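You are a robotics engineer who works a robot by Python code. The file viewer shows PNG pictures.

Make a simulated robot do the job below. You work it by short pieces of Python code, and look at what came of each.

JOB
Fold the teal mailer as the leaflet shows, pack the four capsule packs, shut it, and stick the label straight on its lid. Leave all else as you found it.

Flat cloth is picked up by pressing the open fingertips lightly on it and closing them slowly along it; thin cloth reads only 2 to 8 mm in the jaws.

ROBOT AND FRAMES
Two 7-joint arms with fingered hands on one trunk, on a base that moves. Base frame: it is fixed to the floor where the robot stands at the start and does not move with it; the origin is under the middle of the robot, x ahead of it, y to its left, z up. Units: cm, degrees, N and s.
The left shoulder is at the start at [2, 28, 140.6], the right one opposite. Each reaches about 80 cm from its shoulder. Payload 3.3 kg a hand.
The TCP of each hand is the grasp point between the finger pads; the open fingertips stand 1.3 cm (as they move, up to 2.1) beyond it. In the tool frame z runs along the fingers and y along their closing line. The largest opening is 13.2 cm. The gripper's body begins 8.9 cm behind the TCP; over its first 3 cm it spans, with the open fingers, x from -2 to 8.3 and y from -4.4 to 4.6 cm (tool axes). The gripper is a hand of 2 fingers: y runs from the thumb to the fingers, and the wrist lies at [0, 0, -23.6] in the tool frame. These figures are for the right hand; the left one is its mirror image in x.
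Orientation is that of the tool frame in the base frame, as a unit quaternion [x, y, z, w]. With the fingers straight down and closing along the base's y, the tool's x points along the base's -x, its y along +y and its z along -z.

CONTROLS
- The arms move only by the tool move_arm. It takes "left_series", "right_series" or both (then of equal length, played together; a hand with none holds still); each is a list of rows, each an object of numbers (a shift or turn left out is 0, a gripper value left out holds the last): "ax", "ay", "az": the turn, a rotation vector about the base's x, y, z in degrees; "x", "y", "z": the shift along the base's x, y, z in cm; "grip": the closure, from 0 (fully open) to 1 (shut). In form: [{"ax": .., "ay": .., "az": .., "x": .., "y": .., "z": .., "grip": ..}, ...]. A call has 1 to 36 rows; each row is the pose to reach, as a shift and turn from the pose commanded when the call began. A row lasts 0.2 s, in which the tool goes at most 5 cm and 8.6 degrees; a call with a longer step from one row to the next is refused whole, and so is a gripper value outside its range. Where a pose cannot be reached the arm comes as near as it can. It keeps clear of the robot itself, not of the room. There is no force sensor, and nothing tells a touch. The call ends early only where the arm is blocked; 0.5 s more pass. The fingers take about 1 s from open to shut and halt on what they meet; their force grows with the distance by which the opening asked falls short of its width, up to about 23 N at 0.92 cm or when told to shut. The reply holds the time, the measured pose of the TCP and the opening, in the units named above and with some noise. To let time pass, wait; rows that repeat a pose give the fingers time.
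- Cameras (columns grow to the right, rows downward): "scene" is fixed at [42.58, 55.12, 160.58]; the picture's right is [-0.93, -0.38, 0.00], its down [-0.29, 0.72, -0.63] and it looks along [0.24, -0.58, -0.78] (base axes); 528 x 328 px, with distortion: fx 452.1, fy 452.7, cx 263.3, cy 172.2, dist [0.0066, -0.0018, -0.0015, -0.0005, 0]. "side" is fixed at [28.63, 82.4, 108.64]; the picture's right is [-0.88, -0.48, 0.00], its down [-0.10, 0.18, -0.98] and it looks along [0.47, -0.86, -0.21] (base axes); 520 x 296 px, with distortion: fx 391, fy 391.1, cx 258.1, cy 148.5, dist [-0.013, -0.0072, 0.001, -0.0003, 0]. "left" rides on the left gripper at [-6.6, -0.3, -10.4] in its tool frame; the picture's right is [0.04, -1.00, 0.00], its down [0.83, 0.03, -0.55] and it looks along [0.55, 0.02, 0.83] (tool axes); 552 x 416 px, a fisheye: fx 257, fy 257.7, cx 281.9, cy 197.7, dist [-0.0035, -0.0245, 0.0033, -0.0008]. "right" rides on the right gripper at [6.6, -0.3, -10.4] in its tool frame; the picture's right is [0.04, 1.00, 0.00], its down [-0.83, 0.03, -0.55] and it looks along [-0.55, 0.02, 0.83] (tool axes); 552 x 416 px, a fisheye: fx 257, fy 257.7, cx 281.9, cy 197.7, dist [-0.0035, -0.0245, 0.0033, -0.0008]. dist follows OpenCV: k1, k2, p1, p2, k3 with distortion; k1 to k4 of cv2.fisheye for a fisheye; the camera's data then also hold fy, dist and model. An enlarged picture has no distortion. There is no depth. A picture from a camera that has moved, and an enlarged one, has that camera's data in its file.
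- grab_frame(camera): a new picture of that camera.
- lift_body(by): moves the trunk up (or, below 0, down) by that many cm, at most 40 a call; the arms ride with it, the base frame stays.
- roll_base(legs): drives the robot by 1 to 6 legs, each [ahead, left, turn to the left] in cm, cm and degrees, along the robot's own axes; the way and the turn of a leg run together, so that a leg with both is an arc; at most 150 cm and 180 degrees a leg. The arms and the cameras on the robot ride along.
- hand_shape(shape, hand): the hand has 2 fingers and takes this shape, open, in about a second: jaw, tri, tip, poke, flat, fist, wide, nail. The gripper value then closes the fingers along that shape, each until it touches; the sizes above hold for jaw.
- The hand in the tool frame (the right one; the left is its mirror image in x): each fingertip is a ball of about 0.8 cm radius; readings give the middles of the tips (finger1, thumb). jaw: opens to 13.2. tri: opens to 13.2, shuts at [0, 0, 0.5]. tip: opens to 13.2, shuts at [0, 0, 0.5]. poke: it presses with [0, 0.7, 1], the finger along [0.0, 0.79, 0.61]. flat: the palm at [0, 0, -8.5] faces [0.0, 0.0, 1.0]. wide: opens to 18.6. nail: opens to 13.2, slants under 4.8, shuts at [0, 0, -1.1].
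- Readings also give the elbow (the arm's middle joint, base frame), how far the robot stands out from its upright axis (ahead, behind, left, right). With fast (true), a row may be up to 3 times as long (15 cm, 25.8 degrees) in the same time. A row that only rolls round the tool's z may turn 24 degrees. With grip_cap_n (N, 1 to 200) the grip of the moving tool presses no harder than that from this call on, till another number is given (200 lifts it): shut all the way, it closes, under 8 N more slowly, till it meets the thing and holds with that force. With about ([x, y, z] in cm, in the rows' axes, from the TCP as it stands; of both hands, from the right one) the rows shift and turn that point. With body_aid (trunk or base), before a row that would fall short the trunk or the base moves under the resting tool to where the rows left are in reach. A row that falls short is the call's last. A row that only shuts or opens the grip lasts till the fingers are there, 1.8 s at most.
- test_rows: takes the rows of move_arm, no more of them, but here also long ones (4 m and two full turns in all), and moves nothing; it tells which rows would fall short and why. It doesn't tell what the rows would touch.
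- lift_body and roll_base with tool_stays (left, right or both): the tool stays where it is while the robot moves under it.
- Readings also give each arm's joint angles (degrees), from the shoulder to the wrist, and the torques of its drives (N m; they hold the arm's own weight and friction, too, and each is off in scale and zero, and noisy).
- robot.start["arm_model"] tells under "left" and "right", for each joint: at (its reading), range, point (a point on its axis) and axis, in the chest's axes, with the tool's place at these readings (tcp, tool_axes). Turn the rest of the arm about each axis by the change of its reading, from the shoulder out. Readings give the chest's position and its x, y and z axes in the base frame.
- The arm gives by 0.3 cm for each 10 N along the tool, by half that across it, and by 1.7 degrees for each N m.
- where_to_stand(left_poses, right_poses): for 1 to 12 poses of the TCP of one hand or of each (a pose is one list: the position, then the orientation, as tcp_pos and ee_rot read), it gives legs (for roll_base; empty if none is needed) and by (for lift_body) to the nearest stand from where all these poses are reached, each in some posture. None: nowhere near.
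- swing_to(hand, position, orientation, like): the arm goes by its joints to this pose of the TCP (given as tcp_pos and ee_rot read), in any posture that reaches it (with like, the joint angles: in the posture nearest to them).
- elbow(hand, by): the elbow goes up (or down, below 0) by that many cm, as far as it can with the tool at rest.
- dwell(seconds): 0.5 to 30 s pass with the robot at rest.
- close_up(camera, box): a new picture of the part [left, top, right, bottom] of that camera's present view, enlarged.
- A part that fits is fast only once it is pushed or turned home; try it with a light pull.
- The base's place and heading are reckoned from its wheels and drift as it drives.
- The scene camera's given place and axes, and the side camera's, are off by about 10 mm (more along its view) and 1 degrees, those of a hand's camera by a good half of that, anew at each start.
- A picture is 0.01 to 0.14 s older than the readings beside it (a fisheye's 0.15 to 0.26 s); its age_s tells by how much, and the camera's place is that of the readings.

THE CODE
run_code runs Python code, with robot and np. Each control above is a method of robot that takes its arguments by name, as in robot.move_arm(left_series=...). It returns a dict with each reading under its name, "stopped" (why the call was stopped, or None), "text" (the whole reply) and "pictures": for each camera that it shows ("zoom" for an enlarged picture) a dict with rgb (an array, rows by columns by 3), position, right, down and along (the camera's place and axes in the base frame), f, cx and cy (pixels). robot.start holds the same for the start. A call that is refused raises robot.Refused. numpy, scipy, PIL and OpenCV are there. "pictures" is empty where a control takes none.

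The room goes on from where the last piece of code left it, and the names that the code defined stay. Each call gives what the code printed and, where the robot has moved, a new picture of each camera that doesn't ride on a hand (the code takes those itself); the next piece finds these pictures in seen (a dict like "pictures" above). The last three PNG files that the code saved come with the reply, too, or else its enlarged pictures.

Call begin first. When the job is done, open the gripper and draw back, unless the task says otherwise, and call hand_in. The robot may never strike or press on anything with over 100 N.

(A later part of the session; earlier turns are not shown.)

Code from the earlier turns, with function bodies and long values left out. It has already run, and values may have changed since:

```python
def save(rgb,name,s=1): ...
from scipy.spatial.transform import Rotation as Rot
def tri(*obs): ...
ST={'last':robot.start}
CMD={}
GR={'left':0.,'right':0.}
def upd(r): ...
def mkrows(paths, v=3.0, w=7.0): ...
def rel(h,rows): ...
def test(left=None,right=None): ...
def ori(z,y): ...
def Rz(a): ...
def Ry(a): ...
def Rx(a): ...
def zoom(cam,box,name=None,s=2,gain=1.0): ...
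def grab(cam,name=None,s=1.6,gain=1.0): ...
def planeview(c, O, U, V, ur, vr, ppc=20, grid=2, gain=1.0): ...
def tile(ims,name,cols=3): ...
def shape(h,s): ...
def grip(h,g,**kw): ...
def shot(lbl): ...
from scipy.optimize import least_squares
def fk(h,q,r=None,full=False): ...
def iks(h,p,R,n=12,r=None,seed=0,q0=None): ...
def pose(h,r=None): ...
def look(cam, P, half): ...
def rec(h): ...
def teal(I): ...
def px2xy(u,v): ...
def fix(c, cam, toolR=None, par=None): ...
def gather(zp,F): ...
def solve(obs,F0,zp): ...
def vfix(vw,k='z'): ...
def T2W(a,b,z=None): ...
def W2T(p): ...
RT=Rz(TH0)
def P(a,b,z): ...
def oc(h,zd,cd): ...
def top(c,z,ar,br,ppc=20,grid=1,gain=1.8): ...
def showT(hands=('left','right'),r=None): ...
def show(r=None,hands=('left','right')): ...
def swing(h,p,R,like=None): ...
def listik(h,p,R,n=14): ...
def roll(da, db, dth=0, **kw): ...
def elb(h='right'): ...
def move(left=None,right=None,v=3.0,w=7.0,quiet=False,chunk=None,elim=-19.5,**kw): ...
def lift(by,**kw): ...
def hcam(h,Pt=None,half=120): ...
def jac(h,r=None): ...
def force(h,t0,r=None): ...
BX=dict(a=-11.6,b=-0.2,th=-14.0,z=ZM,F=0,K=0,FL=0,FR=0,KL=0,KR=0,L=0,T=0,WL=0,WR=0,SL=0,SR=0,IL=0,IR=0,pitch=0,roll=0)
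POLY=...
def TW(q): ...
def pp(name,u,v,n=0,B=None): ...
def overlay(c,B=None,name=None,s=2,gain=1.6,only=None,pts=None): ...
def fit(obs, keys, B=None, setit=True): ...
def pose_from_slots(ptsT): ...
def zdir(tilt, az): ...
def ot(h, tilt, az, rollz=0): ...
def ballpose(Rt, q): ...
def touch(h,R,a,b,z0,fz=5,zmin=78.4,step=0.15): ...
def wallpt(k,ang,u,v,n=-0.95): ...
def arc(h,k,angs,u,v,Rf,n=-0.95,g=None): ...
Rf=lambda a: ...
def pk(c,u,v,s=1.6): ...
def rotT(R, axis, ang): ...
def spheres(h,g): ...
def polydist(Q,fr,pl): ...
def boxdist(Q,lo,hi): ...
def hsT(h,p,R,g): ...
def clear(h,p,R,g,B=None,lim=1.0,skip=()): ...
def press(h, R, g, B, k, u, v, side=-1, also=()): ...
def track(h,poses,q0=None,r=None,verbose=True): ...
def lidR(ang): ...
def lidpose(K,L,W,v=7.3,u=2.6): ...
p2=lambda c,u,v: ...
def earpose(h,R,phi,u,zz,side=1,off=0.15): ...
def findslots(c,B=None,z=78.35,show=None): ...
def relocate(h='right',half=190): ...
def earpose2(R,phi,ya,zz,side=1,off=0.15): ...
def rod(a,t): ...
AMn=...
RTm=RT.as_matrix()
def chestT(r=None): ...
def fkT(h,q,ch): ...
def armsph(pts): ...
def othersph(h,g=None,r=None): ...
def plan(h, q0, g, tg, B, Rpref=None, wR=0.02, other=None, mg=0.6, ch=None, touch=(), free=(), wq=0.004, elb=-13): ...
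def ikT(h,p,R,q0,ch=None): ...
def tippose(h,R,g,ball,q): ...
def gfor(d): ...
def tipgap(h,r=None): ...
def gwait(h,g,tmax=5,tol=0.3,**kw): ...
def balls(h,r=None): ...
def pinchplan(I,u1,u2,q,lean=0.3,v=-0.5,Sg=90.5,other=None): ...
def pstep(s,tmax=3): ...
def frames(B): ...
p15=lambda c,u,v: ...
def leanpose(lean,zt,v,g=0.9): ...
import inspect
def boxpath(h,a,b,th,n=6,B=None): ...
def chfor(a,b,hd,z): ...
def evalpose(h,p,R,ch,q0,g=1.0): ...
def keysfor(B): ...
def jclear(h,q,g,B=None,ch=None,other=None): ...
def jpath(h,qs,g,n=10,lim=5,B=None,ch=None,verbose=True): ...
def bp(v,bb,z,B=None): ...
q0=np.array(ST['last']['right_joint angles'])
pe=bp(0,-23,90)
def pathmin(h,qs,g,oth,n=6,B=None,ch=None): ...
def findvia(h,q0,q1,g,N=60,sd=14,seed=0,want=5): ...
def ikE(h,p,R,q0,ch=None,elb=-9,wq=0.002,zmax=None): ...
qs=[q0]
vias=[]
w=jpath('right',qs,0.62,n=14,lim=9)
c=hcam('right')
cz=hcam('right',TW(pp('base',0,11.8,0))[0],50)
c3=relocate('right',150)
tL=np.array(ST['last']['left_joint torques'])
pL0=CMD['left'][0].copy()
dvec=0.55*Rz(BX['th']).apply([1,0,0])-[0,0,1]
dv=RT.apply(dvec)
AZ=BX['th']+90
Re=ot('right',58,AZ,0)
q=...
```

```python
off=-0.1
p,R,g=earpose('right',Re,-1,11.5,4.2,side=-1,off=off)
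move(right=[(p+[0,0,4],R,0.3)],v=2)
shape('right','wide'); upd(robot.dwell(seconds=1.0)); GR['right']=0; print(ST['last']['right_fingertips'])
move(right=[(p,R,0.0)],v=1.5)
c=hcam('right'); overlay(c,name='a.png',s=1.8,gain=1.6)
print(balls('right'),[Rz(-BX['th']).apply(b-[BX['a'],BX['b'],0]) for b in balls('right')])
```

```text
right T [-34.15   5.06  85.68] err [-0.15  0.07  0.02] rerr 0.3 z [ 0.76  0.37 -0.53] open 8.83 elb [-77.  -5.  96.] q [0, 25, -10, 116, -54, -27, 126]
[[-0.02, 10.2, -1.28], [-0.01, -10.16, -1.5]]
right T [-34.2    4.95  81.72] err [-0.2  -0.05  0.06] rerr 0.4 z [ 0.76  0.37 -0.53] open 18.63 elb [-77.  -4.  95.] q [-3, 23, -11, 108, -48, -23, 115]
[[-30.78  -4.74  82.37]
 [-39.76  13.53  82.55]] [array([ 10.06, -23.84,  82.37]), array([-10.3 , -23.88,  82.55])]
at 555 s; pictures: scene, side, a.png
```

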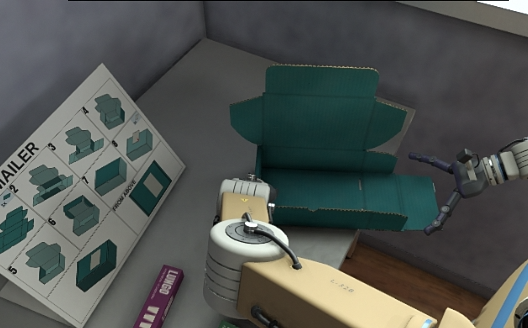

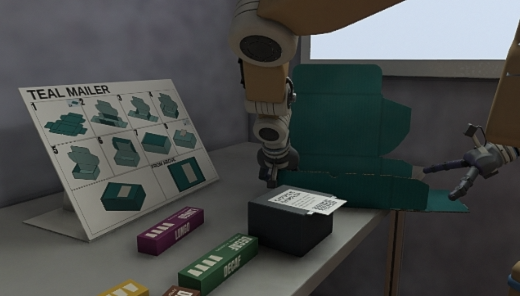

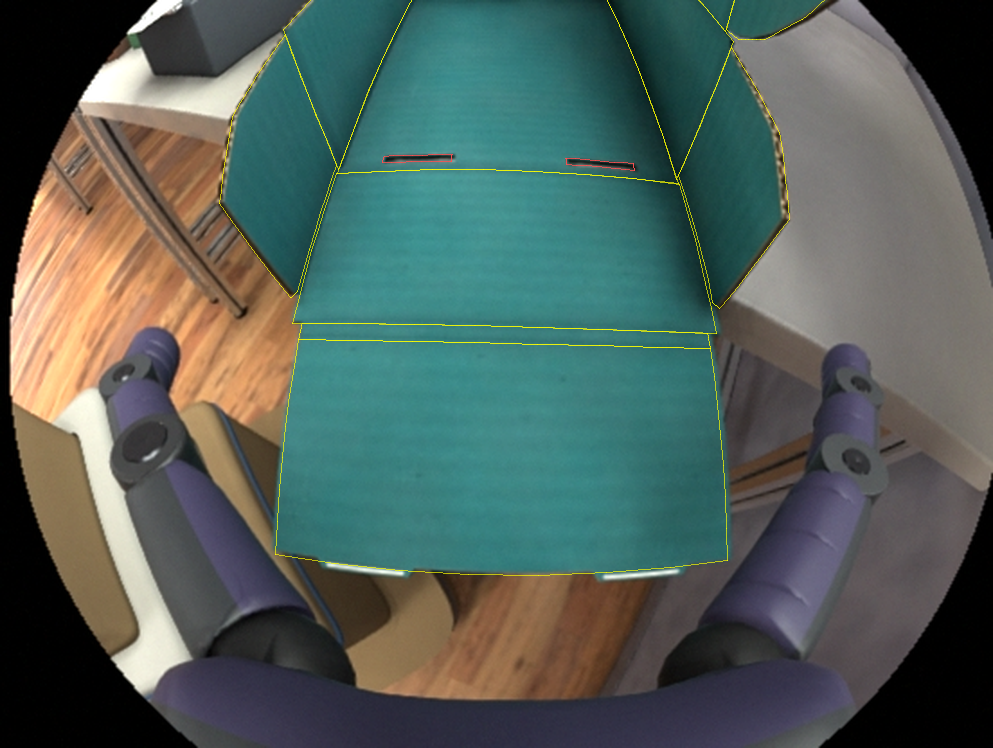

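```python
def boxc(q): return Rz(-BX['th']).apply(np.array(q)-[BX['a'],BX['b'],0])
def wwait(h,g,tmax=3):
    want=2*(10.15-9.35*g); t=0
    while t<tmax and abs(tipgap(h)-want)>0.4: upd(robot.dwell(seconds=0.5)); t+=0.5
    print('  g %.2f gap %.2f want %.2f t %.1f'%(g,tipgap(h),want,t),np.round([boxc(b) for b in balls(h)],1).tolist())
move(right=[earpose('right',Re,-1,5.6,4.2,side=-1,off=off)],v=1.2,grip_cap_n=10)
for phi in (0,12,25,40,55,70):
    wp=earpose('right',Re,phi,5.6,4.2,side=-1,off=off); move(right=[wp],v=0.5,quiet=True); wwait('right',wp[2])
c=hcam('right'); overlay(c,dict(BX,FR=70,KR=70),name='a.png',s=1.8,gain=1.6)
```

```text
right T [-28.7    7.53  81.62] err [ 0.   -0.06 -0.04] rerr 0.4 z [ 0.76  0.38 -0.53] open 18.63 elb [-72.  -2.  94.] q [6, 16, -17, 100, -46, -28, 112]
  g 0.11 gap 17.52 want 18.30 t 3.0 [[8.5, -17.4, 82.3], [-9.0, -17.6, 82.3]]
  g 0.23 gap 14.75 want 15.93 t 3.0 [[7.2, -17.4, 82.4], [-7.5, -17.4, 82.4]]
  g 0.37 gap 11.74 want 13.39 t 3.0 [[5.7, -17.4, 82.5], [-6.0, -17.5, 82.5]]
  g 0.52 gap 9.21 want 10.66 t 3.0 [[4.4, -16.8, 82.4], [-4.9, -16.9, 82.5]]
  g 0.64 gap 6.63 want 8.32 t 3.0 [[3.0, -16.1, 82.3], [-3.6, -16.3, 82.4]]
  g 0.74 gap 6.17 want 6.53 t 1.0 [[3.0, -15.0, 82.4], [-3.2, -15.1, 82.5]]
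at 579 s; pictures: scene, side, a.png
```

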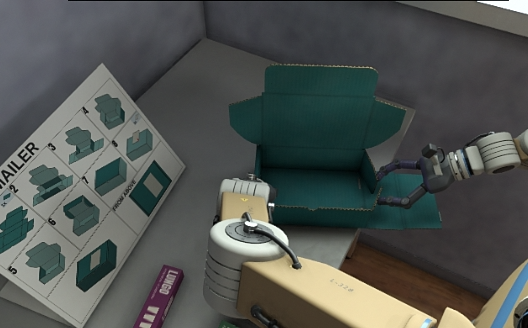

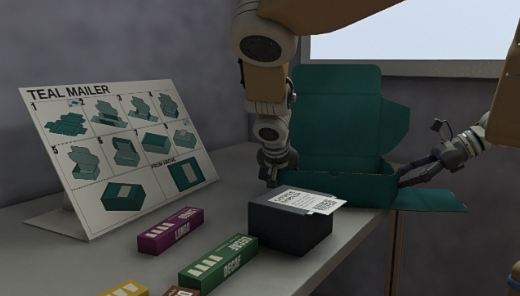

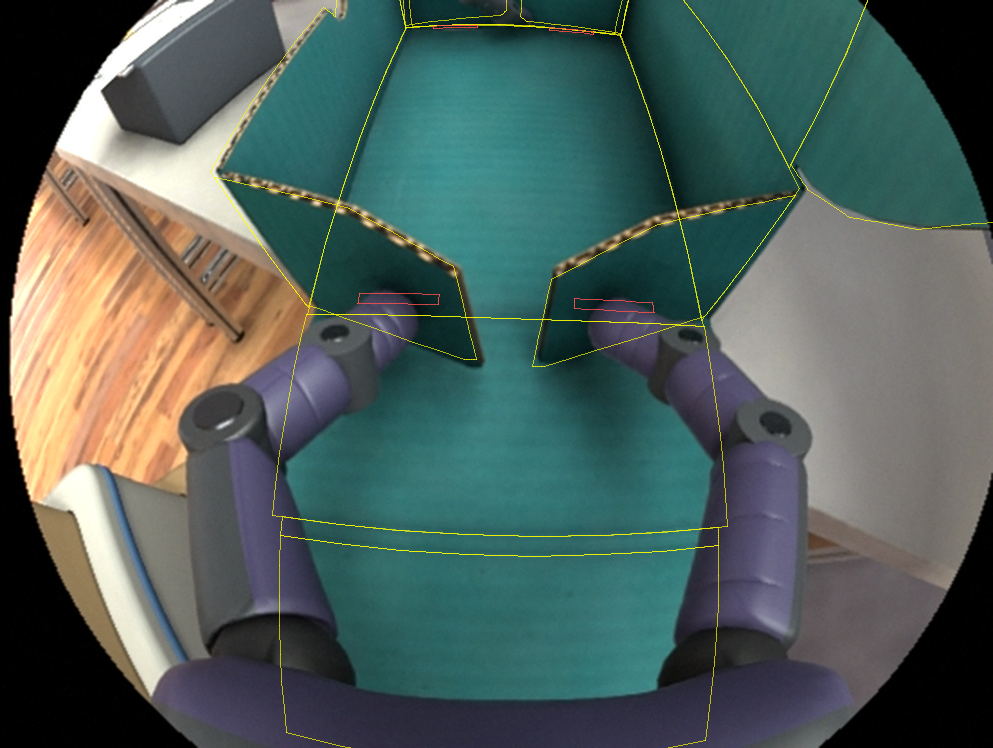

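```python
move(right=[earpose2(Re,phi,3.1,4.2,side=-1,off=off) for phi in (80,90,100,110,120,130)],v=0.6)
upd(robot.dwell(seconds=0.5)); print(np.round([boxc(b) for b in balls('right')],1))
c=hcam('right'); overlay(c,dict(BX,FR=130,KR=130),name='a.png',s=1.5,gain=1.6)
move(right=[earpose2(Re,phi,3.1,4.2,side=-1,off=off) for phi in (110,90,75)]+[(bp(0,-20,85),Re)],v=1.0)
c=hcam('right'); overlay(c,dict(BX,FR=87,KR=87),name='b.png',s=1.8,gain=1.6)
```

```text
right T [-22.33  10.63  82.81] err [ 0.04 -0.05  0.16] rerr 0.2 z [ 0.76  0.38 -0.53] open 4.81 elb [-66.  -0.  95.] q [15, 8, -22, 90, -42, -32, 109]
[[ 3.  -9.1 82.5]
 [-3.3 -9.2 82.6]]
right T [-31.79   6.    85.02] err [-0.04  0.01  0.02] rerr 0.2 z [ 0.76  0.37 -0.53] open 5.0 elb [-75.  -4.  95.] q [3, 21, -12, 112, -54, -29, 123]
at 587 s; pictures: scene, side, a.png, b.png
```

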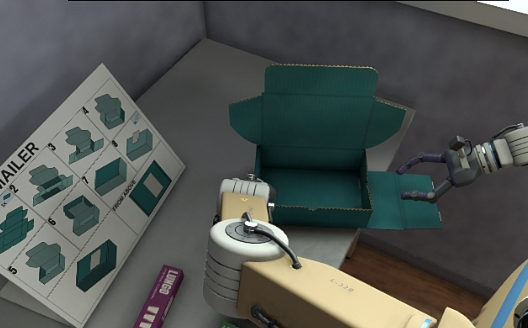

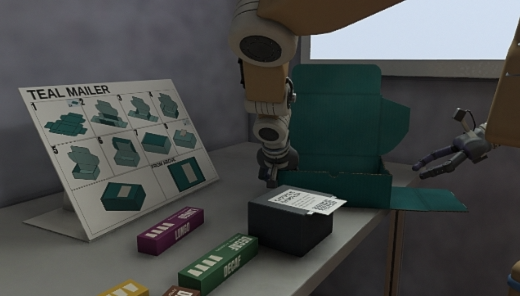

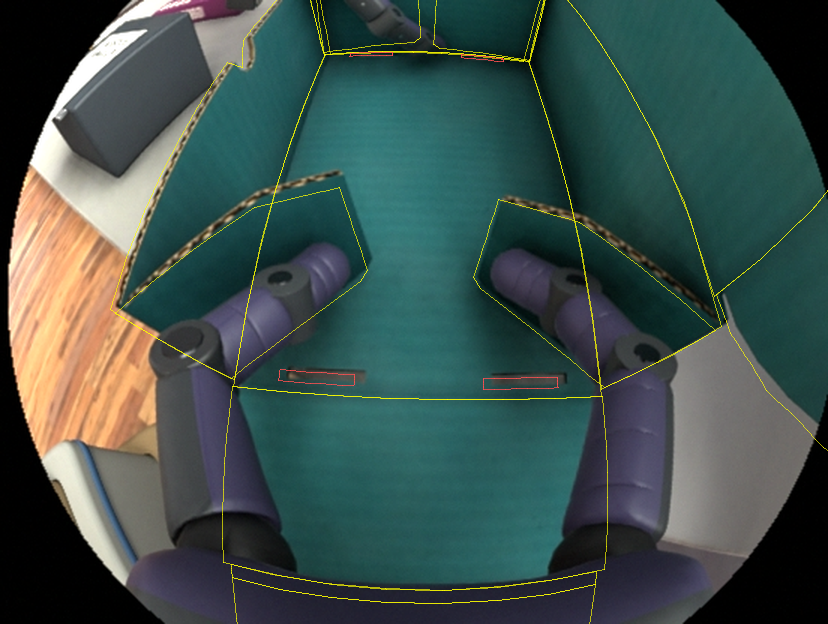

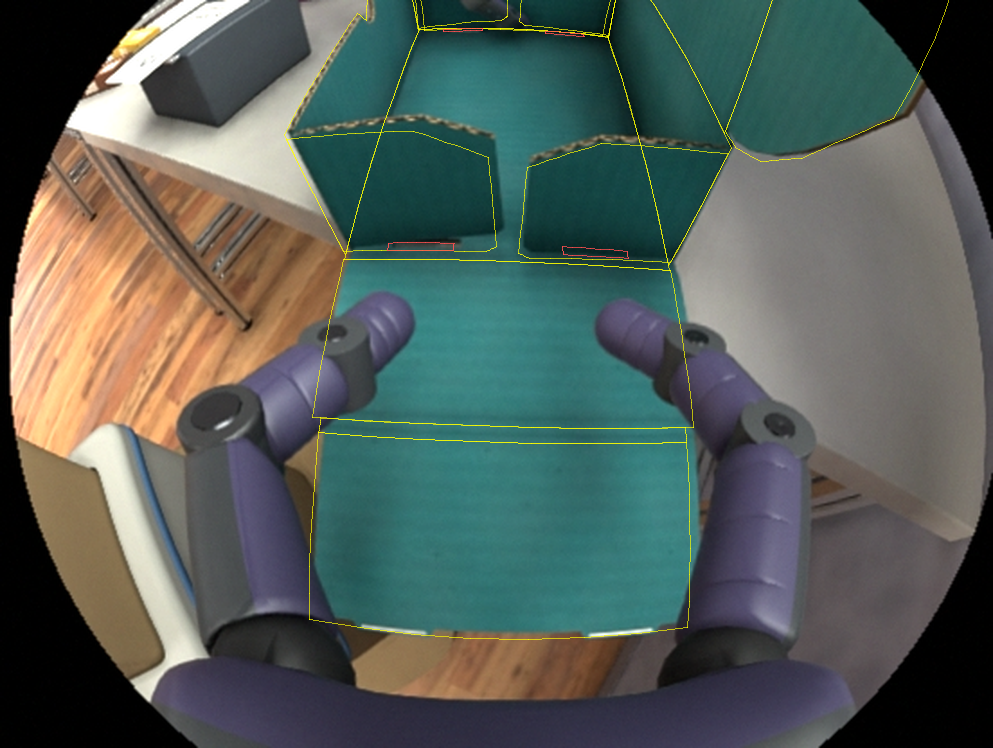

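```python
shape('right','jaw'); upd(robot.dwell(seconds=1.0)); GR['right']=0; gwait('right',0.62,grip_cap_n=200)
Rh=ot('right',32,AZ,0); BX.update(FR=96,KR=88)
ph=ballpose(Rh,W2T(bp(0,-13,90))); print(ikE('right',ph,Rh,ST['last']['right_joint angles'])[1],clear('right',ph,Rh,0.62,lim=2))
move(right=[(bp(0,-18,89),ot('right',45,AZ,0)),(ph,Rh)],v=1.5,w=4)
c=relocate('right',170); overlay(c,name='a.png',s=1.3,gain=1.8)
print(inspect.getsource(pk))
```

```text
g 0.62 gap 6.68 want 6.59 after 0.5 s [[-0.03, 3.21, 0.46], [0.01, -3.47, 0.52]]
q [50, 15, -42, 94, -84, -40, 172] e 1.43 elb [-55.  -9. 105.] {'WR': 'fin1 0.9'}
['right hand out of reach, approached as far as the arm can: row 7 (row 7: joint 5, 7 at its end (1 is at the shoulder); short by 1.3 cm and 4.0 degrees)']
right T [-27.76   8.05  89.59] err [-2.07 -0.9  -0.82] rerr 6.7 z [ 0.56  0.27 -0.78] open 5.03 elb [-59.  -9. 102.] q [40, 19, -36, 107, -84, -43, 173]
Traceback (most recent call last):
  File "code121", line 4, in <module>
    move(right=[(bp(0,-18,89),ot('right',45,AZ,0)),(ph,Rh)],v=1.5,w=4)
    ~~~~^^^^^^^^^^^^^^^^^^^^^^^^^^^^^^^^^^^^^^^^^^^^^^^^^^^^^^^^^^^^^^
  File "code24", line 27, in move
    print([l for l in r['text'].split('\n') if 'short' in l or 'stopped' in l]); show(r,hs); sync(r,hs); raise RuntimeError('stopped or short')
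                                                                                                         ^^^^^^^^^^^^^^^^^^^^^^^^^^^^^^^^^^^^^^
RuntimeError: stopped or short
at 593 s; pictures: scene, side
```

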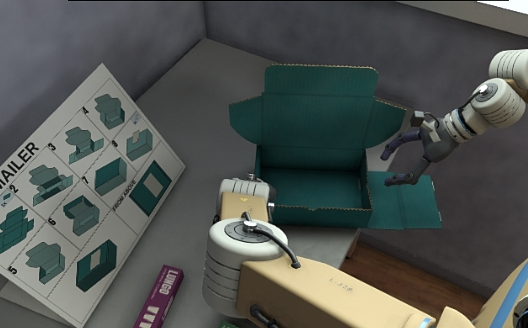

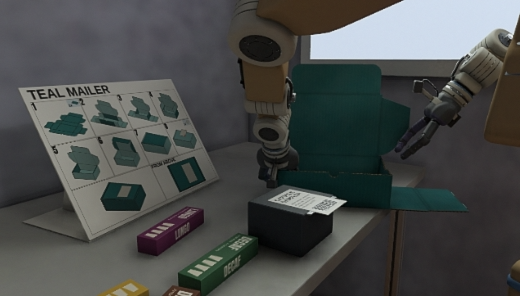

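```python
c=relocate('right',170); overlay(c,name='a.png',s=1.3,gain=1.8)
Rf=ot('right',50,AZ,-90); q=np.array(ST['last']['right_joint angles'])
for tip in [(-3,-15,90),(-3,-9.5,88),(-3,-9.5,84.3),(-3,-11.2,84.3)]:
    p=tippose('right',Rf,0.6,'fin',W2T(bp(*tip))); q,t=ikE('right',p,Rf,q); print(tip,t,clear('right',p,Rf,0.6,lim=1.5))
```

```text
1 1 0.77 [-1.31 15.83]
-1 1 0.72 [-5.13 23.65]
1 -1 0.61 [-23.52   7.2 ]
-1 -1 0.58 [-25.55  12.27]
box [-13.82  14.56] -63.95127743895617 res [0.15 0.15]
(-3, -15, 90) q [21, 28, -34, 118, -56, -41, 59] e 0.00 elb [-69.  -9.  98.] {}
(-3, -9.5, 88) q [25, 19, -39, 104, -47, -42, 49] e 0.00 elb [-65.  -6.  98.] {'FR': 'thuT 1.3'}
(-3, -9.5, 84.3) q [22, 19, -42, 99, -38, -38, 39] e 0.00 elb [-66.  -6.  97.] {'base': 'thuT 0.7', 'FR': 'fin2 0.7', 'SR': 'thuT -0.1', 'table': 'thuT 0.9'}
(-3, -11.2, 84.3) q [20, 22, -41, 102, -39, -38, 40] e 0.00 elb [-68.  -6.  97.] {'FR': 'fin2 -0.9', 'SR': 'thuT -0.1', 'PR': 'thu1 1.3', 'IR': 'thu1 1.5'}
at 593 s; pictures: scene, side, a.png
```

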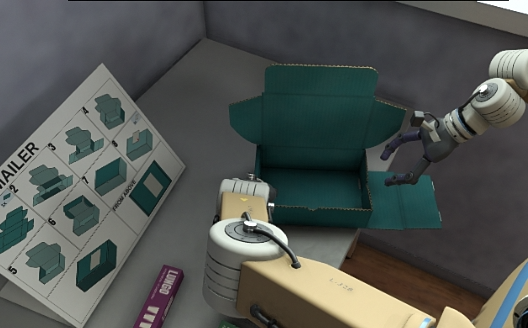

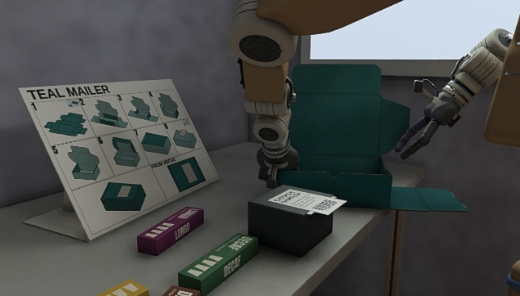

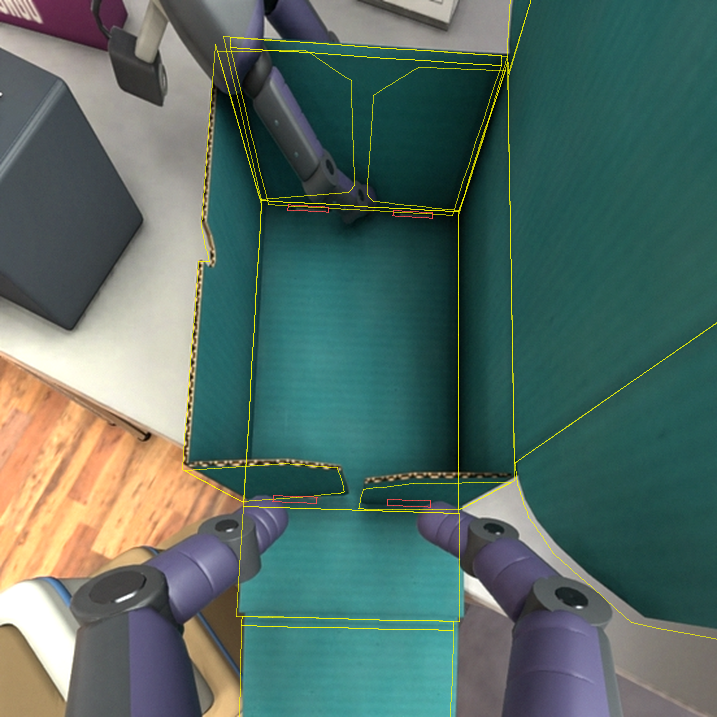

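```python
BX.update(a=-13.75,b=14.62,F=87,FR=96,KR=89)
Rf=ot('right',45,AZ,-90); g=0.7; q=np.array([21,28,-34,118,-56,-41,59.]); W=[]
for tip in [(-3,-15,90),(-3,-9.4,88.8),(-3,-9.4,84.3)]:
    p=tippose('right',Rf,g,'fin',W2T(bp(*tip))); q,t=ikE('right',p,Rf,q); print(tip,t,clear('right',p,Rf,g,lim=1.5)); W.append((p,Rf,g))
for bb in np.arange(-10,-13,-0.1):
    p=tippose('right',Rf,g,'fin',W2T(bp(-3,bb,84.3))); Q,r_,L=hsT('right',p,Rf,g); d=(polydist(Q,frames(dict(BX,FR=83))['FR'],POLY['FR'])[0]-r_-0.15).min()
    if d<=0: break
print(bb); pull=(p,Rf,g)
p0,R0=CMD['right']; mid=(bp(-1,-20,89),ot('right',50,AZ,-45),g)
print(ikE('right',mid[0],mid[1],q)[1],clear('right',mid[0],mid[1],g,lim=2.5))
move(right=[(p0+RT.apply(Rz(BX['th']).apply([-1,-3,0])),ot('right',45,AZ,-5),g),mid,W[0],W[1]],v=1.5,w=7)
move(right=[W[2],pull],v=0.5); upd(robot.dwell(seconds=0.5))
c=hcam('right'); overlay(c,dict(BX,FR=83),name='a.png',s=1.6,gain=1.6)
move(right=[W[2],W[1]],v=0.8)
z=zoom('scene',[300,150,400,235],'b.png',1.8,2.0)
```

```text
(-3, -15, 90) q [29, 25, -36, 117, -69, -44, 73] e 0.00 elb [-65.  -9.  99.] {}
(-3, -9.4, 88.8) q [33, 17, -40, 103, -61, -47, 63] e 0.00 elb [-61.  -7.  99.] {'FR': 'thuT 0.8'}
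(-3, -9.4, 84.3) q [29, 18, -44, 98, -46, -43, 50] e 0.00 elb [-63.  -6.  98.] {'base': 'thuT 1.4', 'FR': 'thuT 0.7', 'SR': 'thuT 1.2'}
-11.699999999999994
q [18, 28, -23, 120, -66, -38, 107] e 0.00 elb [-70.  -9.  98.] {}
right T [-25.49  12.07  87.03] err [ 0.05 -0.13 -0.16] rerr 0.4 z [ 0.63  0.31 -0.71] open 3.91 elb [-61.  -9. 101.] q [38, 21, -49, 105, -56, -44, 68]
right T [-27.72  11.09  82.57] err [-0.11 -0.1  -0.12] rerr 0.2 z [ 0.63  0.31 -0.71] open 3.91 elb [-65. -10.  99.] q [30, 25, -51, 104, -44, -41, 56]
right T [-25.51  12.05  87.01] err [ 0.02 -0.14 -0.18] rerr 0.2 z [ 0.63  0.31 -0.71] open 3.89 elb [-61.  -9. 101.] q [37, 21, -48, 105, -56, -44, 68]
at 605 s; pictures: scene, side, a.png, b.png
```

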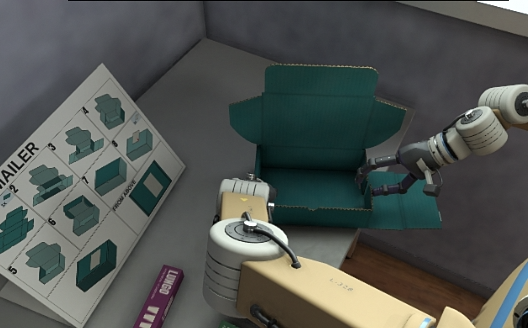

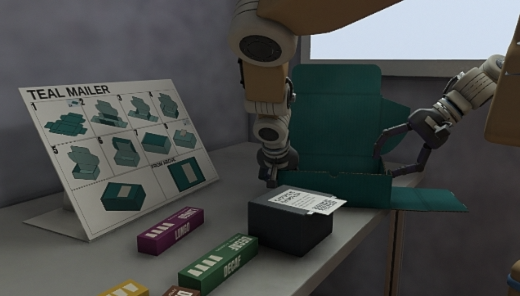

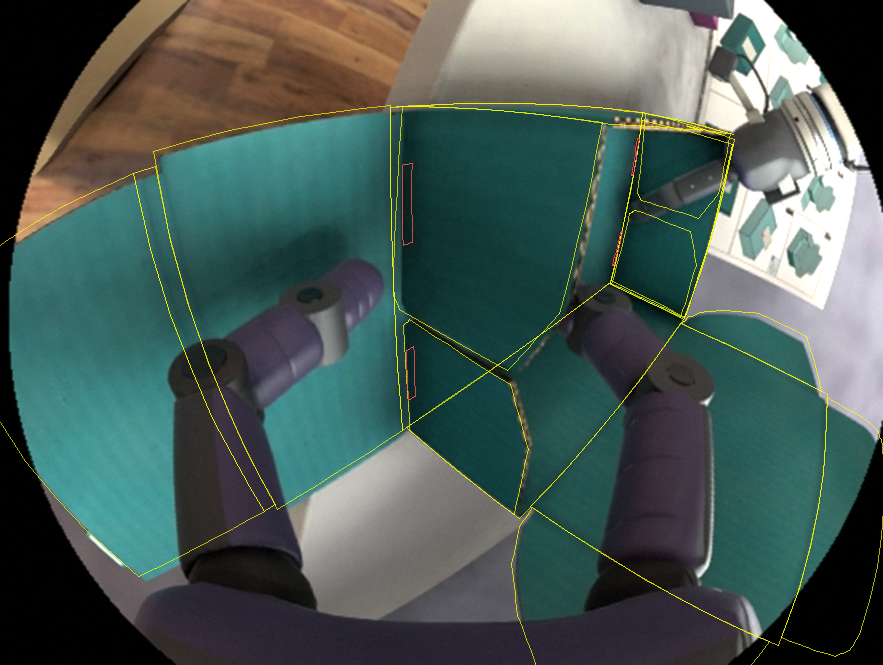

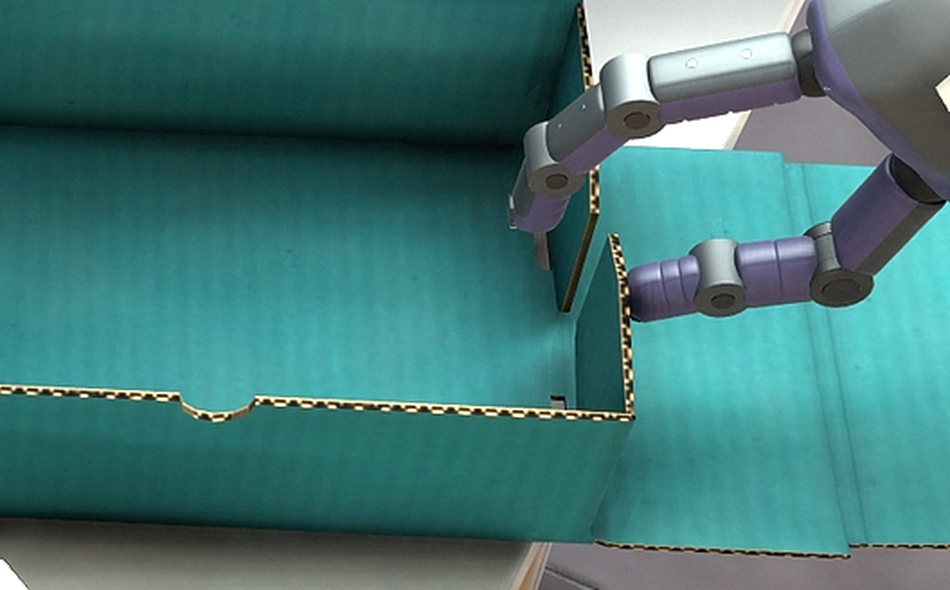

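```python
BX.update(FR=87,KR=89)
q=np.array(ST['last']['right_joint angles']); Rs=ot('right',80,AZ,-90); LIFT=[]
pre=[(bp(0,-22,88),ot('right',58,AZ,-90),1.0),(bp(0,-31,82),ot('right',68,AZ,-90),1.0),(bp(0,-31.5,74),ot('right',76,AZ,-90),1.0),(bp(0,-28,72),Rs,1.0),(bp(0,-23,71),Rs,1.0)]
for p,R,g in pre:
    q,t=ikE('right',p,R,q,elb=-12); print(np.round(W2T(p),1),t,clear('right',p,R,g,lim=2),round(jclear('right',q,g)[0]['trunk'][0],1))
for S,u in [(0,10),(10,9.5),(20,9),(30,8.5),(45,7.5),(60,6.8),(75,6.3),(85,6),(90,6)]:
    B=dict(BX,SR=S); fr=frames(B); o,U,V,N=fr['SR']
    for n in np.arange(9,0,-0.05):
        p=ballpose(Rs,o+u*U-n*N); Q,r_,L=hsT('right',p,Rs,1.0)
        ds=np.array([polydist(Q,fr[k],POLY[k])[0]-r_-0.15 for k in ('SR','PR','IR')]); 
        if ds.min()<=0: break
    i=np.unravel_index(ds.argmin(),ds.shape); q,t=ikE('right',p,Rs,q,elb=-12); LIFT.append((p,Rs,1.0))
    print(S,np.round(boxc(W2T(p)),1),'n %.1f'%n,i[0],L[i[1]],t,clear('right',p,Rs,1.0,B,lim=1,skip=('SR','PR','IR')))
```

```text
[-33.5   5.   88. ] q [11, 41, -30, 120, -39, -24, 48] e 0.00 elb [-76. -12. 100.] {} 14.2
[-41.6   1.   82. ] q [-15, 48, -22, 109, -21, 7, 27] e 0.00 elb [-85. -10. 102.] {} 12.4
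[-42.1   0.8  74. ] q [-7, 38, -32, 78, -19, 32, 13] e 0.00 elb [-82.  -8.  98.] {} 12.6
[-38.9   2.3  72. ] q [1, 30, -37, 63, -19, 40, 10] e 0.00 elb [-77.  -6.  96.] {'IR': 'fin1 1.8'} 12.5
[-34.4   4.5  71. ] q [8, 23, -41, 54, -18, 39, 9] e 0.00 elb [-73.  -4.  95.] {'IR': 'fin1 1.3'} 13.7
0 [ -0.  -22.9  72.3] n 5.9 2 fin1 q [6, 25, -39, 60, -19, 35, 10] e 0.00 elb [-74.  -5.  96.] {}
10 [ -0.  -23.2  74.8] n 5.2 2 fin1 q [3, 28, -36, 71, -19, 30, 12] e 0.00 elb [-76.  -5.  96.] {}
20 [ -0.  -22.8  77.4] n 4.2 2 fin1 q [1, 30, -34, 79, -19, 24, 15] e 0.00 elb [-77.  -6.  96.] {}
30 [  0.  -21.9  79.7] n 3.2 2 fin1 q [0, 31, -33, 86, -19, 19, 17] e 0.00 elb [-78.  -6.  97.] {}
45 [  0.  -19.8  82. ] n 2.2 2 fin2 q [2, 30, -33, 90, -19, 14, 19] e 0.00 elb [-77.  -6.  97.] {}
60 [ -0.  -17.5  83.5] n 1.4 2 fin2 q [4, 28, -33, 92, -20, 10, 20] e 0.00 elb [-76.  -6.  96.] {}
75 [ -0.  -15.7  84.1] n 1.1 0 finT q [7, 26, -34, 91, -20, 7, 20] e 0.00 elb [-74.  -5.  96.] {}
85 [ -0.  -14.5  84.2] n 1.0 0 finT q [8, 25, -35, 89, -20, 7, 20] e 0.00 elb [-73.  -5.  96.] {'FR': 'finT 0.7', 'KR': 'finT 0.8'}
90 [  0.  -13.9  84.3] n 1.0 0 finT q [9, 24, -35, 89, -20, 6, 20] e 0.00 elb [-73.  -5.  96.] {'FR': 'finT 0.2', 'KR': 'finT 0.4'}
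at 605 s; pictures: none, as the robot has not moved
```

```python
p0,R0=CMD['right']
move(right=[(p0+[0,0,1.5],R0,0.7),(bp(-2,-19,90),ot('right',52,AZ,-90),0.7)],v=1.5,w=6,quiet=True)
move(right=pre,v=2,w=6)
move(right=LIFT[:5],v=0.8)
z=zoom('side',[330,140,500,240],'a.png',1.5,2.4)
c=fix(zoom('scene',[250,110,470,250]),'scene'); overlay(c,dict(BX,SR=45),'b.png',1.2,1.8)
print(force('left',tL))
```

```text
right T [-34.52   4.29  70.86] err [-0.1  -0.23 -0.14] rerr 0.1 z [ 0.88  0.43 -0.18] open 0.02 elb [-73.  -5.  95.] q [8, 25, -44, 57, -14, 39, 12]
right T [-31.67   5.67  81.92] err [-0.15 -0.26 -0.11] rerr 0.1 z [ 0.89  0.43 -0.17] open 0.02 elb [-77.  -8.  97.] q [2, 32, -36, 92, -15, 14, 21]
[-1.78 -1.55 -7.31]
at 618 s; pictures: scene, side, a.png, b.png
```

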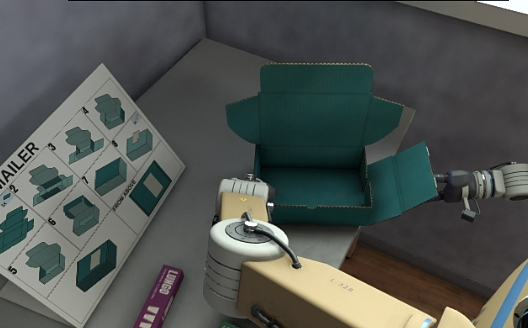

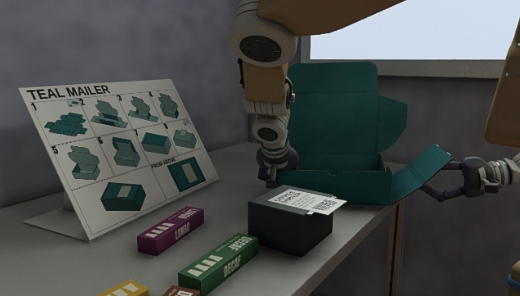

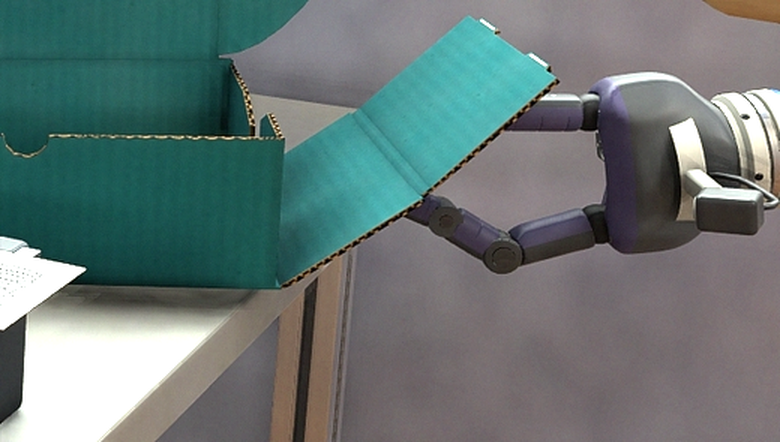

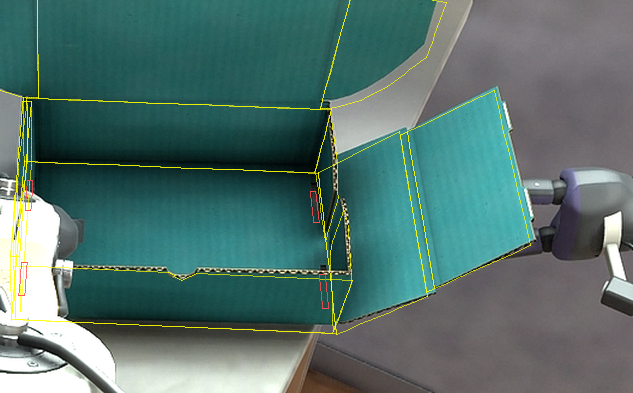

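```python
move(right=LIFT[5:7],v=0.6)
z=zoom('side',[330,140,500,240],'a.png',1.5,2.4)
c=fix(zoom('scene',[250,110,470,250]),'scene'); overlay(c,dict(BX,SR=75),'b.png',1.2,1.8)
print(force('left',tL))
```

```text
right T [-27.95   7.42  83.91] err [-0.13 -0.32 -0.16] rerr 0.1 z [ 0.89  0.43 -0.17] open 0.02 elb [-74.  -7.  96.] q [7, 28, -38, 92, -17, 7, 22]
[-1.07 -0.12 -6.62]
at 620 s; pictures: scene, side, a.png, b.png
```

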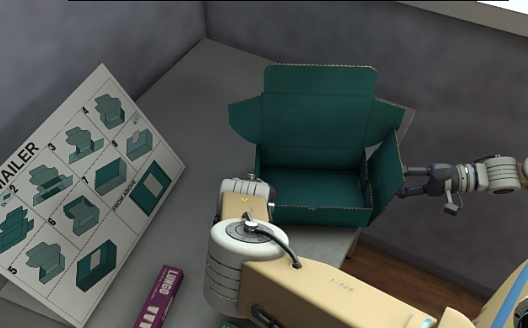

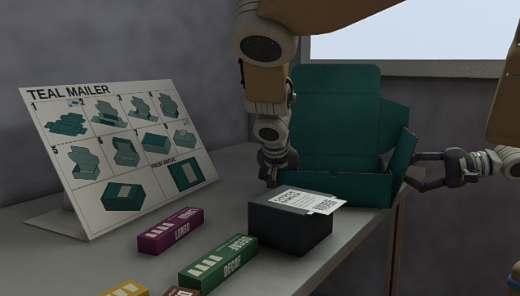

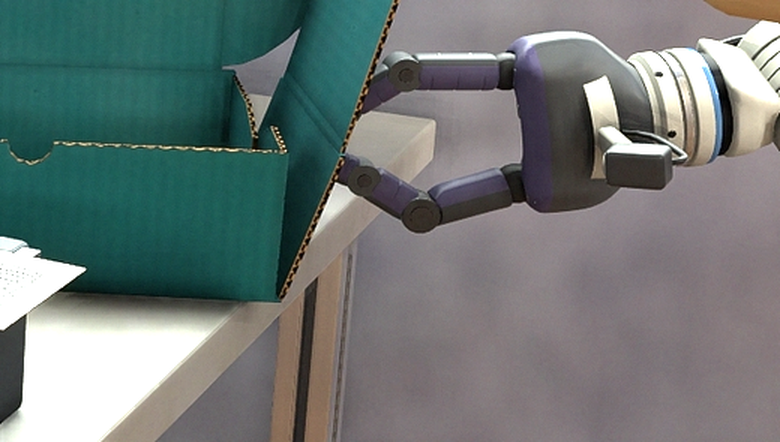

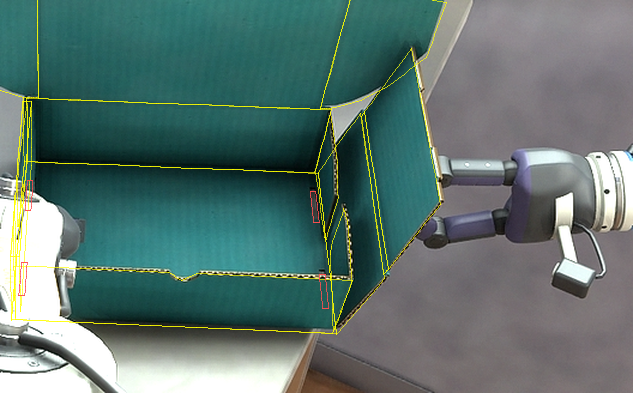

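```python
def rollplan(I,u1,u2,q,lean=0.0,v=-0.5,Sg=90.5,other=None,n1=-0.95,pr=True,wR=0.02):
    B=dict(BX,SR=Sg,IR=I); t1=pp('IR',u1,v,n1,B); t2=pp('SR',u2,v,-0.95,B); g=gfor(np.linalg.norm(t1-t2))
    y=(t1-t2)/np.linalg.norm(t1-t2); A=Rz(BX['th']).apply([1,0,0]); Bv=Rz(BX['th']).apply([0,1,0]); zd=np.cross(A,y); zd=zd if zd@(Bv-[0,0,1])>0 else -zd; Rp=RT*ori(zd+lean*A,y)
    q,e=ikE('right',tippose('right',Rp,g,'fin',t1),Rp,q,elb=-11)
    s=plan('right',q,g,[('fin',t1),('thu',t2)],B,Rp,other=other,touch=('SR','PR','IR','FR','KR'),elb=-11,wR=wR)
    if pr: print(I,'g %.2f'%g,s['txt'])
    return s
print(boxc(pp('SR',0,3,0)),boxc(pp('IR',3,3,0,dict(BX,SR=90,IR=90))))
oth=othersph('left'); q=np.array(ST['last']['right_joint angles']); RP={}
for I,u1,u2,ln in [(0,4.5,5.2,0),(20,4.5,5.2,0),(40,4.5,5.2,0),(60,4.5,5.2,0.1),(80,4.5,5.2,0.15),(100,4.5,5,0.2),(115,4.7,4.8,0.25),(130,5,4.6,0.3),(145,5,4.8,0.35),(160,5,5,0.4),(172,5.2,5.4,0.4),(180,5.4,5.6,0.4)]:
    s=rollplan(I,u1,u2,q,ln,other=oth); q=s['q']; RP[I]=s
```

```text
[  3.   -12.45  78.2 ] [ 3.   -8.99 86.56]
0 g 0.52 T [-26.4   9.   87.4] tilt 89 az 26 cam [-0.4  0.9 -0. ] q [8, 24, -38, 88, -14, 16, 20] elb [-73.  -5.  95.] e 0.01 c 0.04 {'FR': 'thuT -0.1', 'KR': 'thuT 0.5', 'SR': 'thuT 0.0', 'IR': 'finT 0.0'}
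20 g 0.51 T [-25.6   9.4  87.5] tilt 77 az 26 cam [-0.4  0.9 -0. ] q [12, 26, -38, 98, -19, -5, 26] elb [-72.  -7.  96.] e 0.01 c 0.04 {'FR': 'thuT -0.1', 'KR': 'thuT 0.5', 'SR': 'thuT 0.0', 'IR': 'finT -0.0'}
40 g 0.50 T [-24.8   9.8  87.3] tilt 65 az 26 cam [-0.4  0.9 -0. ] q [19, 26, -39, 103, -29, -23, 36] elb [-69.  -8.  97.] e 0.01 c 0.04 {'FR': 'thuT -0.1', 'KR': 'thuT 0.5', 'SR': 'thuT 0.0', 'IR': 'finT -0.0'}
60 g 0.52 T [-24.2  10.1  86.9] tilt 53 az 19 cam [-0.4  0.9 -0.1] q [25, 21, -42, 105, -36, -45, 44] elb [-65.  -7.  98.] e 0.01 c 0.04 {'FR': 'thuT -0.1', 'KR': 'thuT 0.5', 'SR': 'thuT 0.0', 'IR': 'finT -0.0'}
80 g 0.55 T [-23.7  10.4  86.2] tilt 41 az 13 cam [-0.3  0.9 -0.1] q [32, 11, -39, 99, -58, -60, 57] elb [-60.  -4.  99.] e 0.01 c 0.04 {'FR': 'thuT -0.1', 'KR': 'thuT 0.5', 'SR': 'thuT 0.0', 'IR': 'finT -0.0'}
100 g 0.59 T [-23.5  10.5  85.3] tilt 31 az 4 cam [-0.3  0.9 -0.2] q [29, -7, -23, 90, -67, -81, 45] elb [-57.   4.  98.] e 0.01 c 0.05 {'FR': 'thuT -0.1', 'KR': 'thuT 0.5', 'SR': 'thuT 0.0', 'IR': 'finT -0.0'}
115 g 0.62 T [-23.4  10.6  84.6] tilt 26 az -16 cam [-0.3  0.9 -0.3] q [33, -10, -31, 83, -58, -91, 41] elb [-55.   5.  99.] e 0.01 c 0.05 {'FR': 'thuT -0.1', 'KR': 'thuT 0.5', 'SR': 'thuT 0.0', 'IR': 'finT -0.0'}
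130 g 0.66 T [-23.4  10.7  83.8] tilt 24 az -41 cam [-0.4  0.9 -0.4] q [37, -11, -45, 76, -24, -97, 18] elb [-54.   5. 100.] e 0.01 c 0.07 {'FR': 'thuT -0.1', 'KR': 'thuT 0.5', 'SR': 'thuT 0.0', 'IR': 'finT -0.0'}
145 g 0.73 T [-23.7  10.6  83.3] tilt 27 az -70 cam [-0.4  0.8 -0.4] q [44, -18, -56, 59, -3, -101, 2] elb [-51.   8. 104.] e 0.01 c 0.20 {'FR': 'thuT -0.1', 'KR': 'thuT 0.5', 'SR': 'thuT 0.0', 'PR': 'thu2 0.8', 'IR': 'finT -0.0'}
160 g 0.78 T [-24.1  10.4  82.9] tilt 35 az -79 cam [-0.5  0.7 -0.5] q [48, -23, -62, 46, -9, -101, 4] elb [-50.  10. 106.] e 0.21 c 6.98 {'FR': 'thuT 0.0', 'KR': 'thuT 0.5', 'SR': 'thuT 0.1', 'PR': 'thu1 0.7', 'IR': 'finT 0.1'}
172 g 0.81 T [-24.6  10.2  82.7] tilt 45 az -75 cam [-0.7  0.4 -0.6] q [48, -23, -73, 46, -12, -102, -1] elb [-50.  10. 105.] e 0.57 c 50.06 {'F': 'fin0 0.5', 'FR': 'thu2 0.3', 'KR': 'thuT 0.5', 'SR': 'thuT 0.2', 'PR': 'thu2 0.9', 'IR': 'finT 0.2'}
180 g 0.81 T [-25.7   9.7  82.4] tilt 90 az -18 cam [-0.3 -0.9 -0.3] q [54, -21, -147, 59, -66, -103, 44] elb [-50.   8. 104.] e 1.40 c 191.57 {'base': 'fin2 -0.1', 'FR': 'fin2 -0.9', 'KR': 'thuT -0.0', 'SR': 'fin2 -0.9', 'PR': 'thu2 0.9', 'IR': 'finT -0.6', 'table': 'fin2 0.1'}
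at 620 s; pictures: none, as the robot has not moved
```

```python
def seqtest(ch,lean,q0,verbose=True,elb=-12):
    q=np.array(q0,float); A=Rz(BX['th']).apply([1,0,0]); Bv=Rz(BX['th']).apply([0,1,0]); worst=0
    for tilt,bb,z in [(89,-13.9,87.4),(65,-12.1,87.3),(53,-11.4,86.9),(41,-10.9,86.2),(30,-10.7,85.3),(20,-10.6,84.4),(12,-10.8,83.5),(6,-11.5,82.8),(3,-12,82)]:
        y=Bv*np.cos(np.radians(tilt))+[0,0,np.sin(np.radians(tilt))]; zd=Bv*np.sin(np.radians(tilt))-[0,0,np.cos(np.radians(tilt))]
        R=RT*ori(zd+lean*(1-tilt/90)*A,y); q,t=ikE('right',bp(-1,bb,z),R,q,ch,elb=elb)
        if verbose and tilt in (89,53,30,12,3): print('    ',tilt,t)
for cand in [(-62,32.4,-26.7,122.4),(-62,32.4,-26.7,130),(-58,36,-26.7,128),(-60,36,-15,126),(-57,33,-20,130)]:
    ch=chfor(*cand); print(cand,'LEFT',evalpose('left',*CMD['left'],ch,ST['last']['left_joint angles'])[1])
    seqtest(ch,0.0,ST['last']['right_joint angles'])
```

```text
(-62, 32.4, -26.7, 122.4) LEFT q [75, 22, -117, 60, -13, 0, 5] e 0.0 elb [-20, 52, 114] trunk 20.9
     89 q [6, 24, -38, 90, -14, 15, 20] e 0.00 elb [-73.  -5.  96.]
     53 q [26, 23, -41, 103, -43, -37, 49] e 0.00 elb [-65.  -8.  99.]
     30 q [56, 14, -63, 86, -69, -37, 85] e 0.00 elb [-53.  -8. 108.]
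     12 q [80, -2, -97, 63, -68, -8, 100] e 0.00 elb [-46.  -3. 117.]
     3 q [84, -13, -113, 47, -67, 10, 101] e 0.01 elb [-44.   3. 119.]
(-62, 32.4, -26.7, 130) LEFT q [61, 10, -119, 31, -6, 12, 2] e 0.0 elb [-25, 48, 115] trunk 15.2
     89 q [10, 18, -42, 66, -13, 31, 14] e 0.00 elb [-70.  -3. 103.]
     53 q [21, 20, -44, 90, -30, -28, 32] e 0.00 elb [-66.  -6. 105.]
     30 q [36, 7, -43, 75, -57, -49, 49] e 0.00 elb [-57.  -3. 108.]
     12 q [49, -7, -44, 44, -65, -55, 51] e 0.00 elb [-50.   1. 113.]
     3 q [52, -14, -36, 27, -56, -64, 35] e 0.00 elb [-48.   4. 115.]
(-58, 36, -26.7, 128) LEFT q [66, 12, -118, 49, -9, -2, 4] e 0.0 elb [-19, 52, 115] trunk 16.7
     89 q [4, 27, -38, 78, -14, 30, 17] e 0.00 elb [-71.  -2. 102.]
     53 q [18, 30, -41, 101, -34, -27, 39] e 0.00 elb [-66.  -6. 104.]
     30 q [37, 19, -47, 89, -66, -44, 65] e 0.00 elb [-56.  -5. 107.]
     12 q [66, 9, -86, 69, -69, -22, 90] e 0.00 elb [-46.  -3. 117.]
     3 q [74, -1, -104, 58, -67, -6, 96] e 0.00 elb [-43.   1. 120.]
(-60, 36, -15, 126) LEFT q [63, -14, -143, 12, -1, 21, 24] e 1.7 elb [-30, 48, 111] trunk 7.3
     89 q [-10, 33, -28, 91, -5, 26, 21] e 0.00 elb [-71.  -5. 101.]
     53 q [7, 39, -31, 113, -31, -31, 45] e 0.00 elb [-65.  -9. 103.]
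     30 q [38, 33, -49, 103, -68, -42, 84] e 0.00 elb [-53.  -9. 107.]
     12 q [72, 23, -92, 87, -68, -20, 107] e 0.00 elb [-42.  -7. 117.]
     3 q [79, 15, -106, 77, -66, -7, 111] e 0.00 elb [-40.  -3. 120.]
(-57, 33, -20, 130) LEFT q [62, 3, -120, 36, -7, 6, 1] e 0.0 elb [-23, 50, 115] trunk 13.0
     89 q [-6, 27, -35, 81, -7, 31, 14] e 0.00 elb [-70.  -5. 103.]
     53 q [4, 31, -37, 107, -24, -30, 32] e 0.00 elb [-66.  -8. 105.]
     30 q [24, 20, -38, 98, -64, -53, 62] e 0.00 elb [-55.  -6. 105.]
     12 q [61, 15, -84, 80, -69, -30, 99] e 0.00 elb [-43.  -7. 116.]
     3 q [70, 6, -102, 70, -67, -14, 107] e 0.00 elb [-40.  -4. 120.]
at 620 s; pictures: none, as the robot has not moved
```

```python
keepL=[CMD['left'][0].copy(),CMD['left'][1]]; keepR=[CMD['right'][0].copy(),CMD['right'][1]]
bl0=balls('left')
roll(3.2,3.0,0,tool_stays='both'); lift(4.5,tool_stays='both'); show(ST['last'])
print(bl0,balls('left'))
c=fix(zoom('scene',[250,110,470,250]),'scene'); overlay(c,dict(BX,SR=75),'b.png',1.5,1.8)
z=zoom('side',[330,120,500,220],'a.png',1.5,2.4)
```

```text
chest [-59.15  35.37 122.19] head -26.599999999999998 None
chest [-59.34  35.45 126.67] None
left T [-2.93 19.59 79.94] err [0. 0. 0.] rerr 0.0 z [ 0.26 -0.6  -0.76] open 0.49 elb [-19.  52. 115.] q [70, 14, -116, 52, -12, -1, 4]
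right T [-27.81   7.45  83.82] err [0. 0. 0.] rerr 0.0 z [ 0.88  0.43 -0.18] open 0.02 elb [-73.  -4. 101.] q [5, 30, -38, 82, -16, 19, 19]
[[-3.73 19.14 79.47]
 [-2.05 20.01 79.5 ]] [[-3.62 18.89 79.57]
 [-1.75 19.77 79.72]]
at 623 s; pictures: scene, side, b.png, a.png
```

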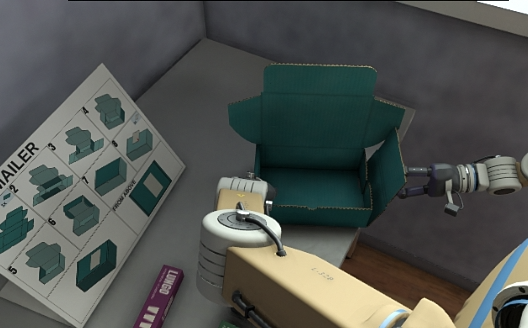

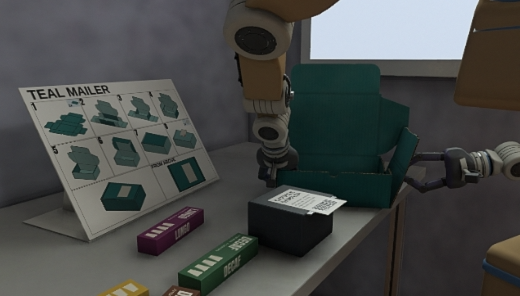

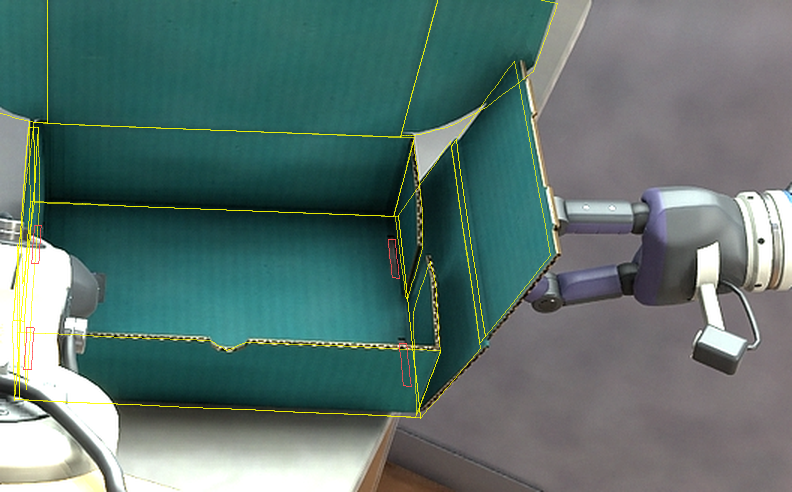

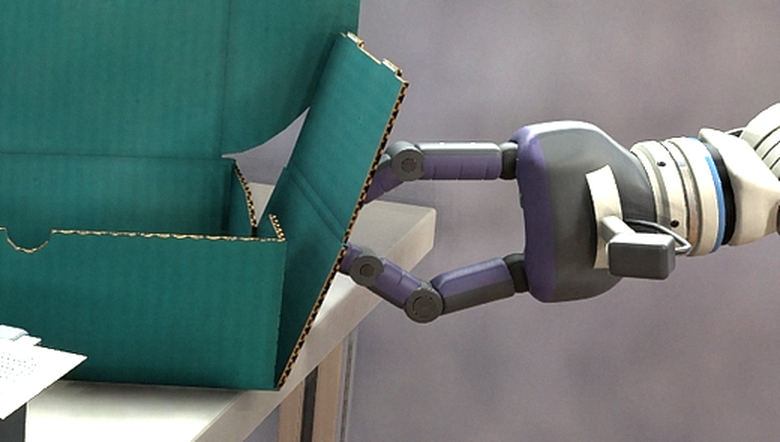

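```python
tL=np.array(ST['last']['left_joint torques']); move(left=[(CMD['left'][0]+0.45*dv,None,None)],v=0.3,quiet=True); print(force('left',tL),balls('left').ravel())
BX.update(a=-13.65,b=14.45,th=-64.6); AZ=BX['th']+90
tR=np.array(ST['last']['right_joint torques'])
Rs=ot('right',85,AZ,-90)
for S in (82,88):
    B=dict(BX,SR=S); move(right=[(tippose('right',Rs,1.0,'thu',pp('SR',5.2,-0.5,-1.0,B)),Rs,1.0)],v=0.5,quiet=True); print(S,force('right',tR),np.round([boxc(b) for b in balls('right')],2).tolist())
c=fix(zoom('scene',[300,130,420,240]),'scene'); overlay(c,dict(BX,SR=88),'b.png',1.5,1.8)
z=zoom('side',[350,120,450,220],'a.png',1.5,2.4)
c=hcam('right'); overlay(c,dict(BX,SR=88),name='c.png',s=1.6,gain=1.6)
```

```text
[ 2.76 -3.75 -7.82] [-3.59 18.85 79.52 -1.91 19.67 79.54]
82 [ 0.32  1.16 -0.25] [[-0.67, -14.19, 84.41], [-0.81, -14.33, 83.43]]
88 [0.8  0.09 0.06] [[-0.49, -13.66, 84.5], [-0.63, -13.8, 83.52]]
at 626 s; pictures: scene, side, b.png, a.png, c.png
```

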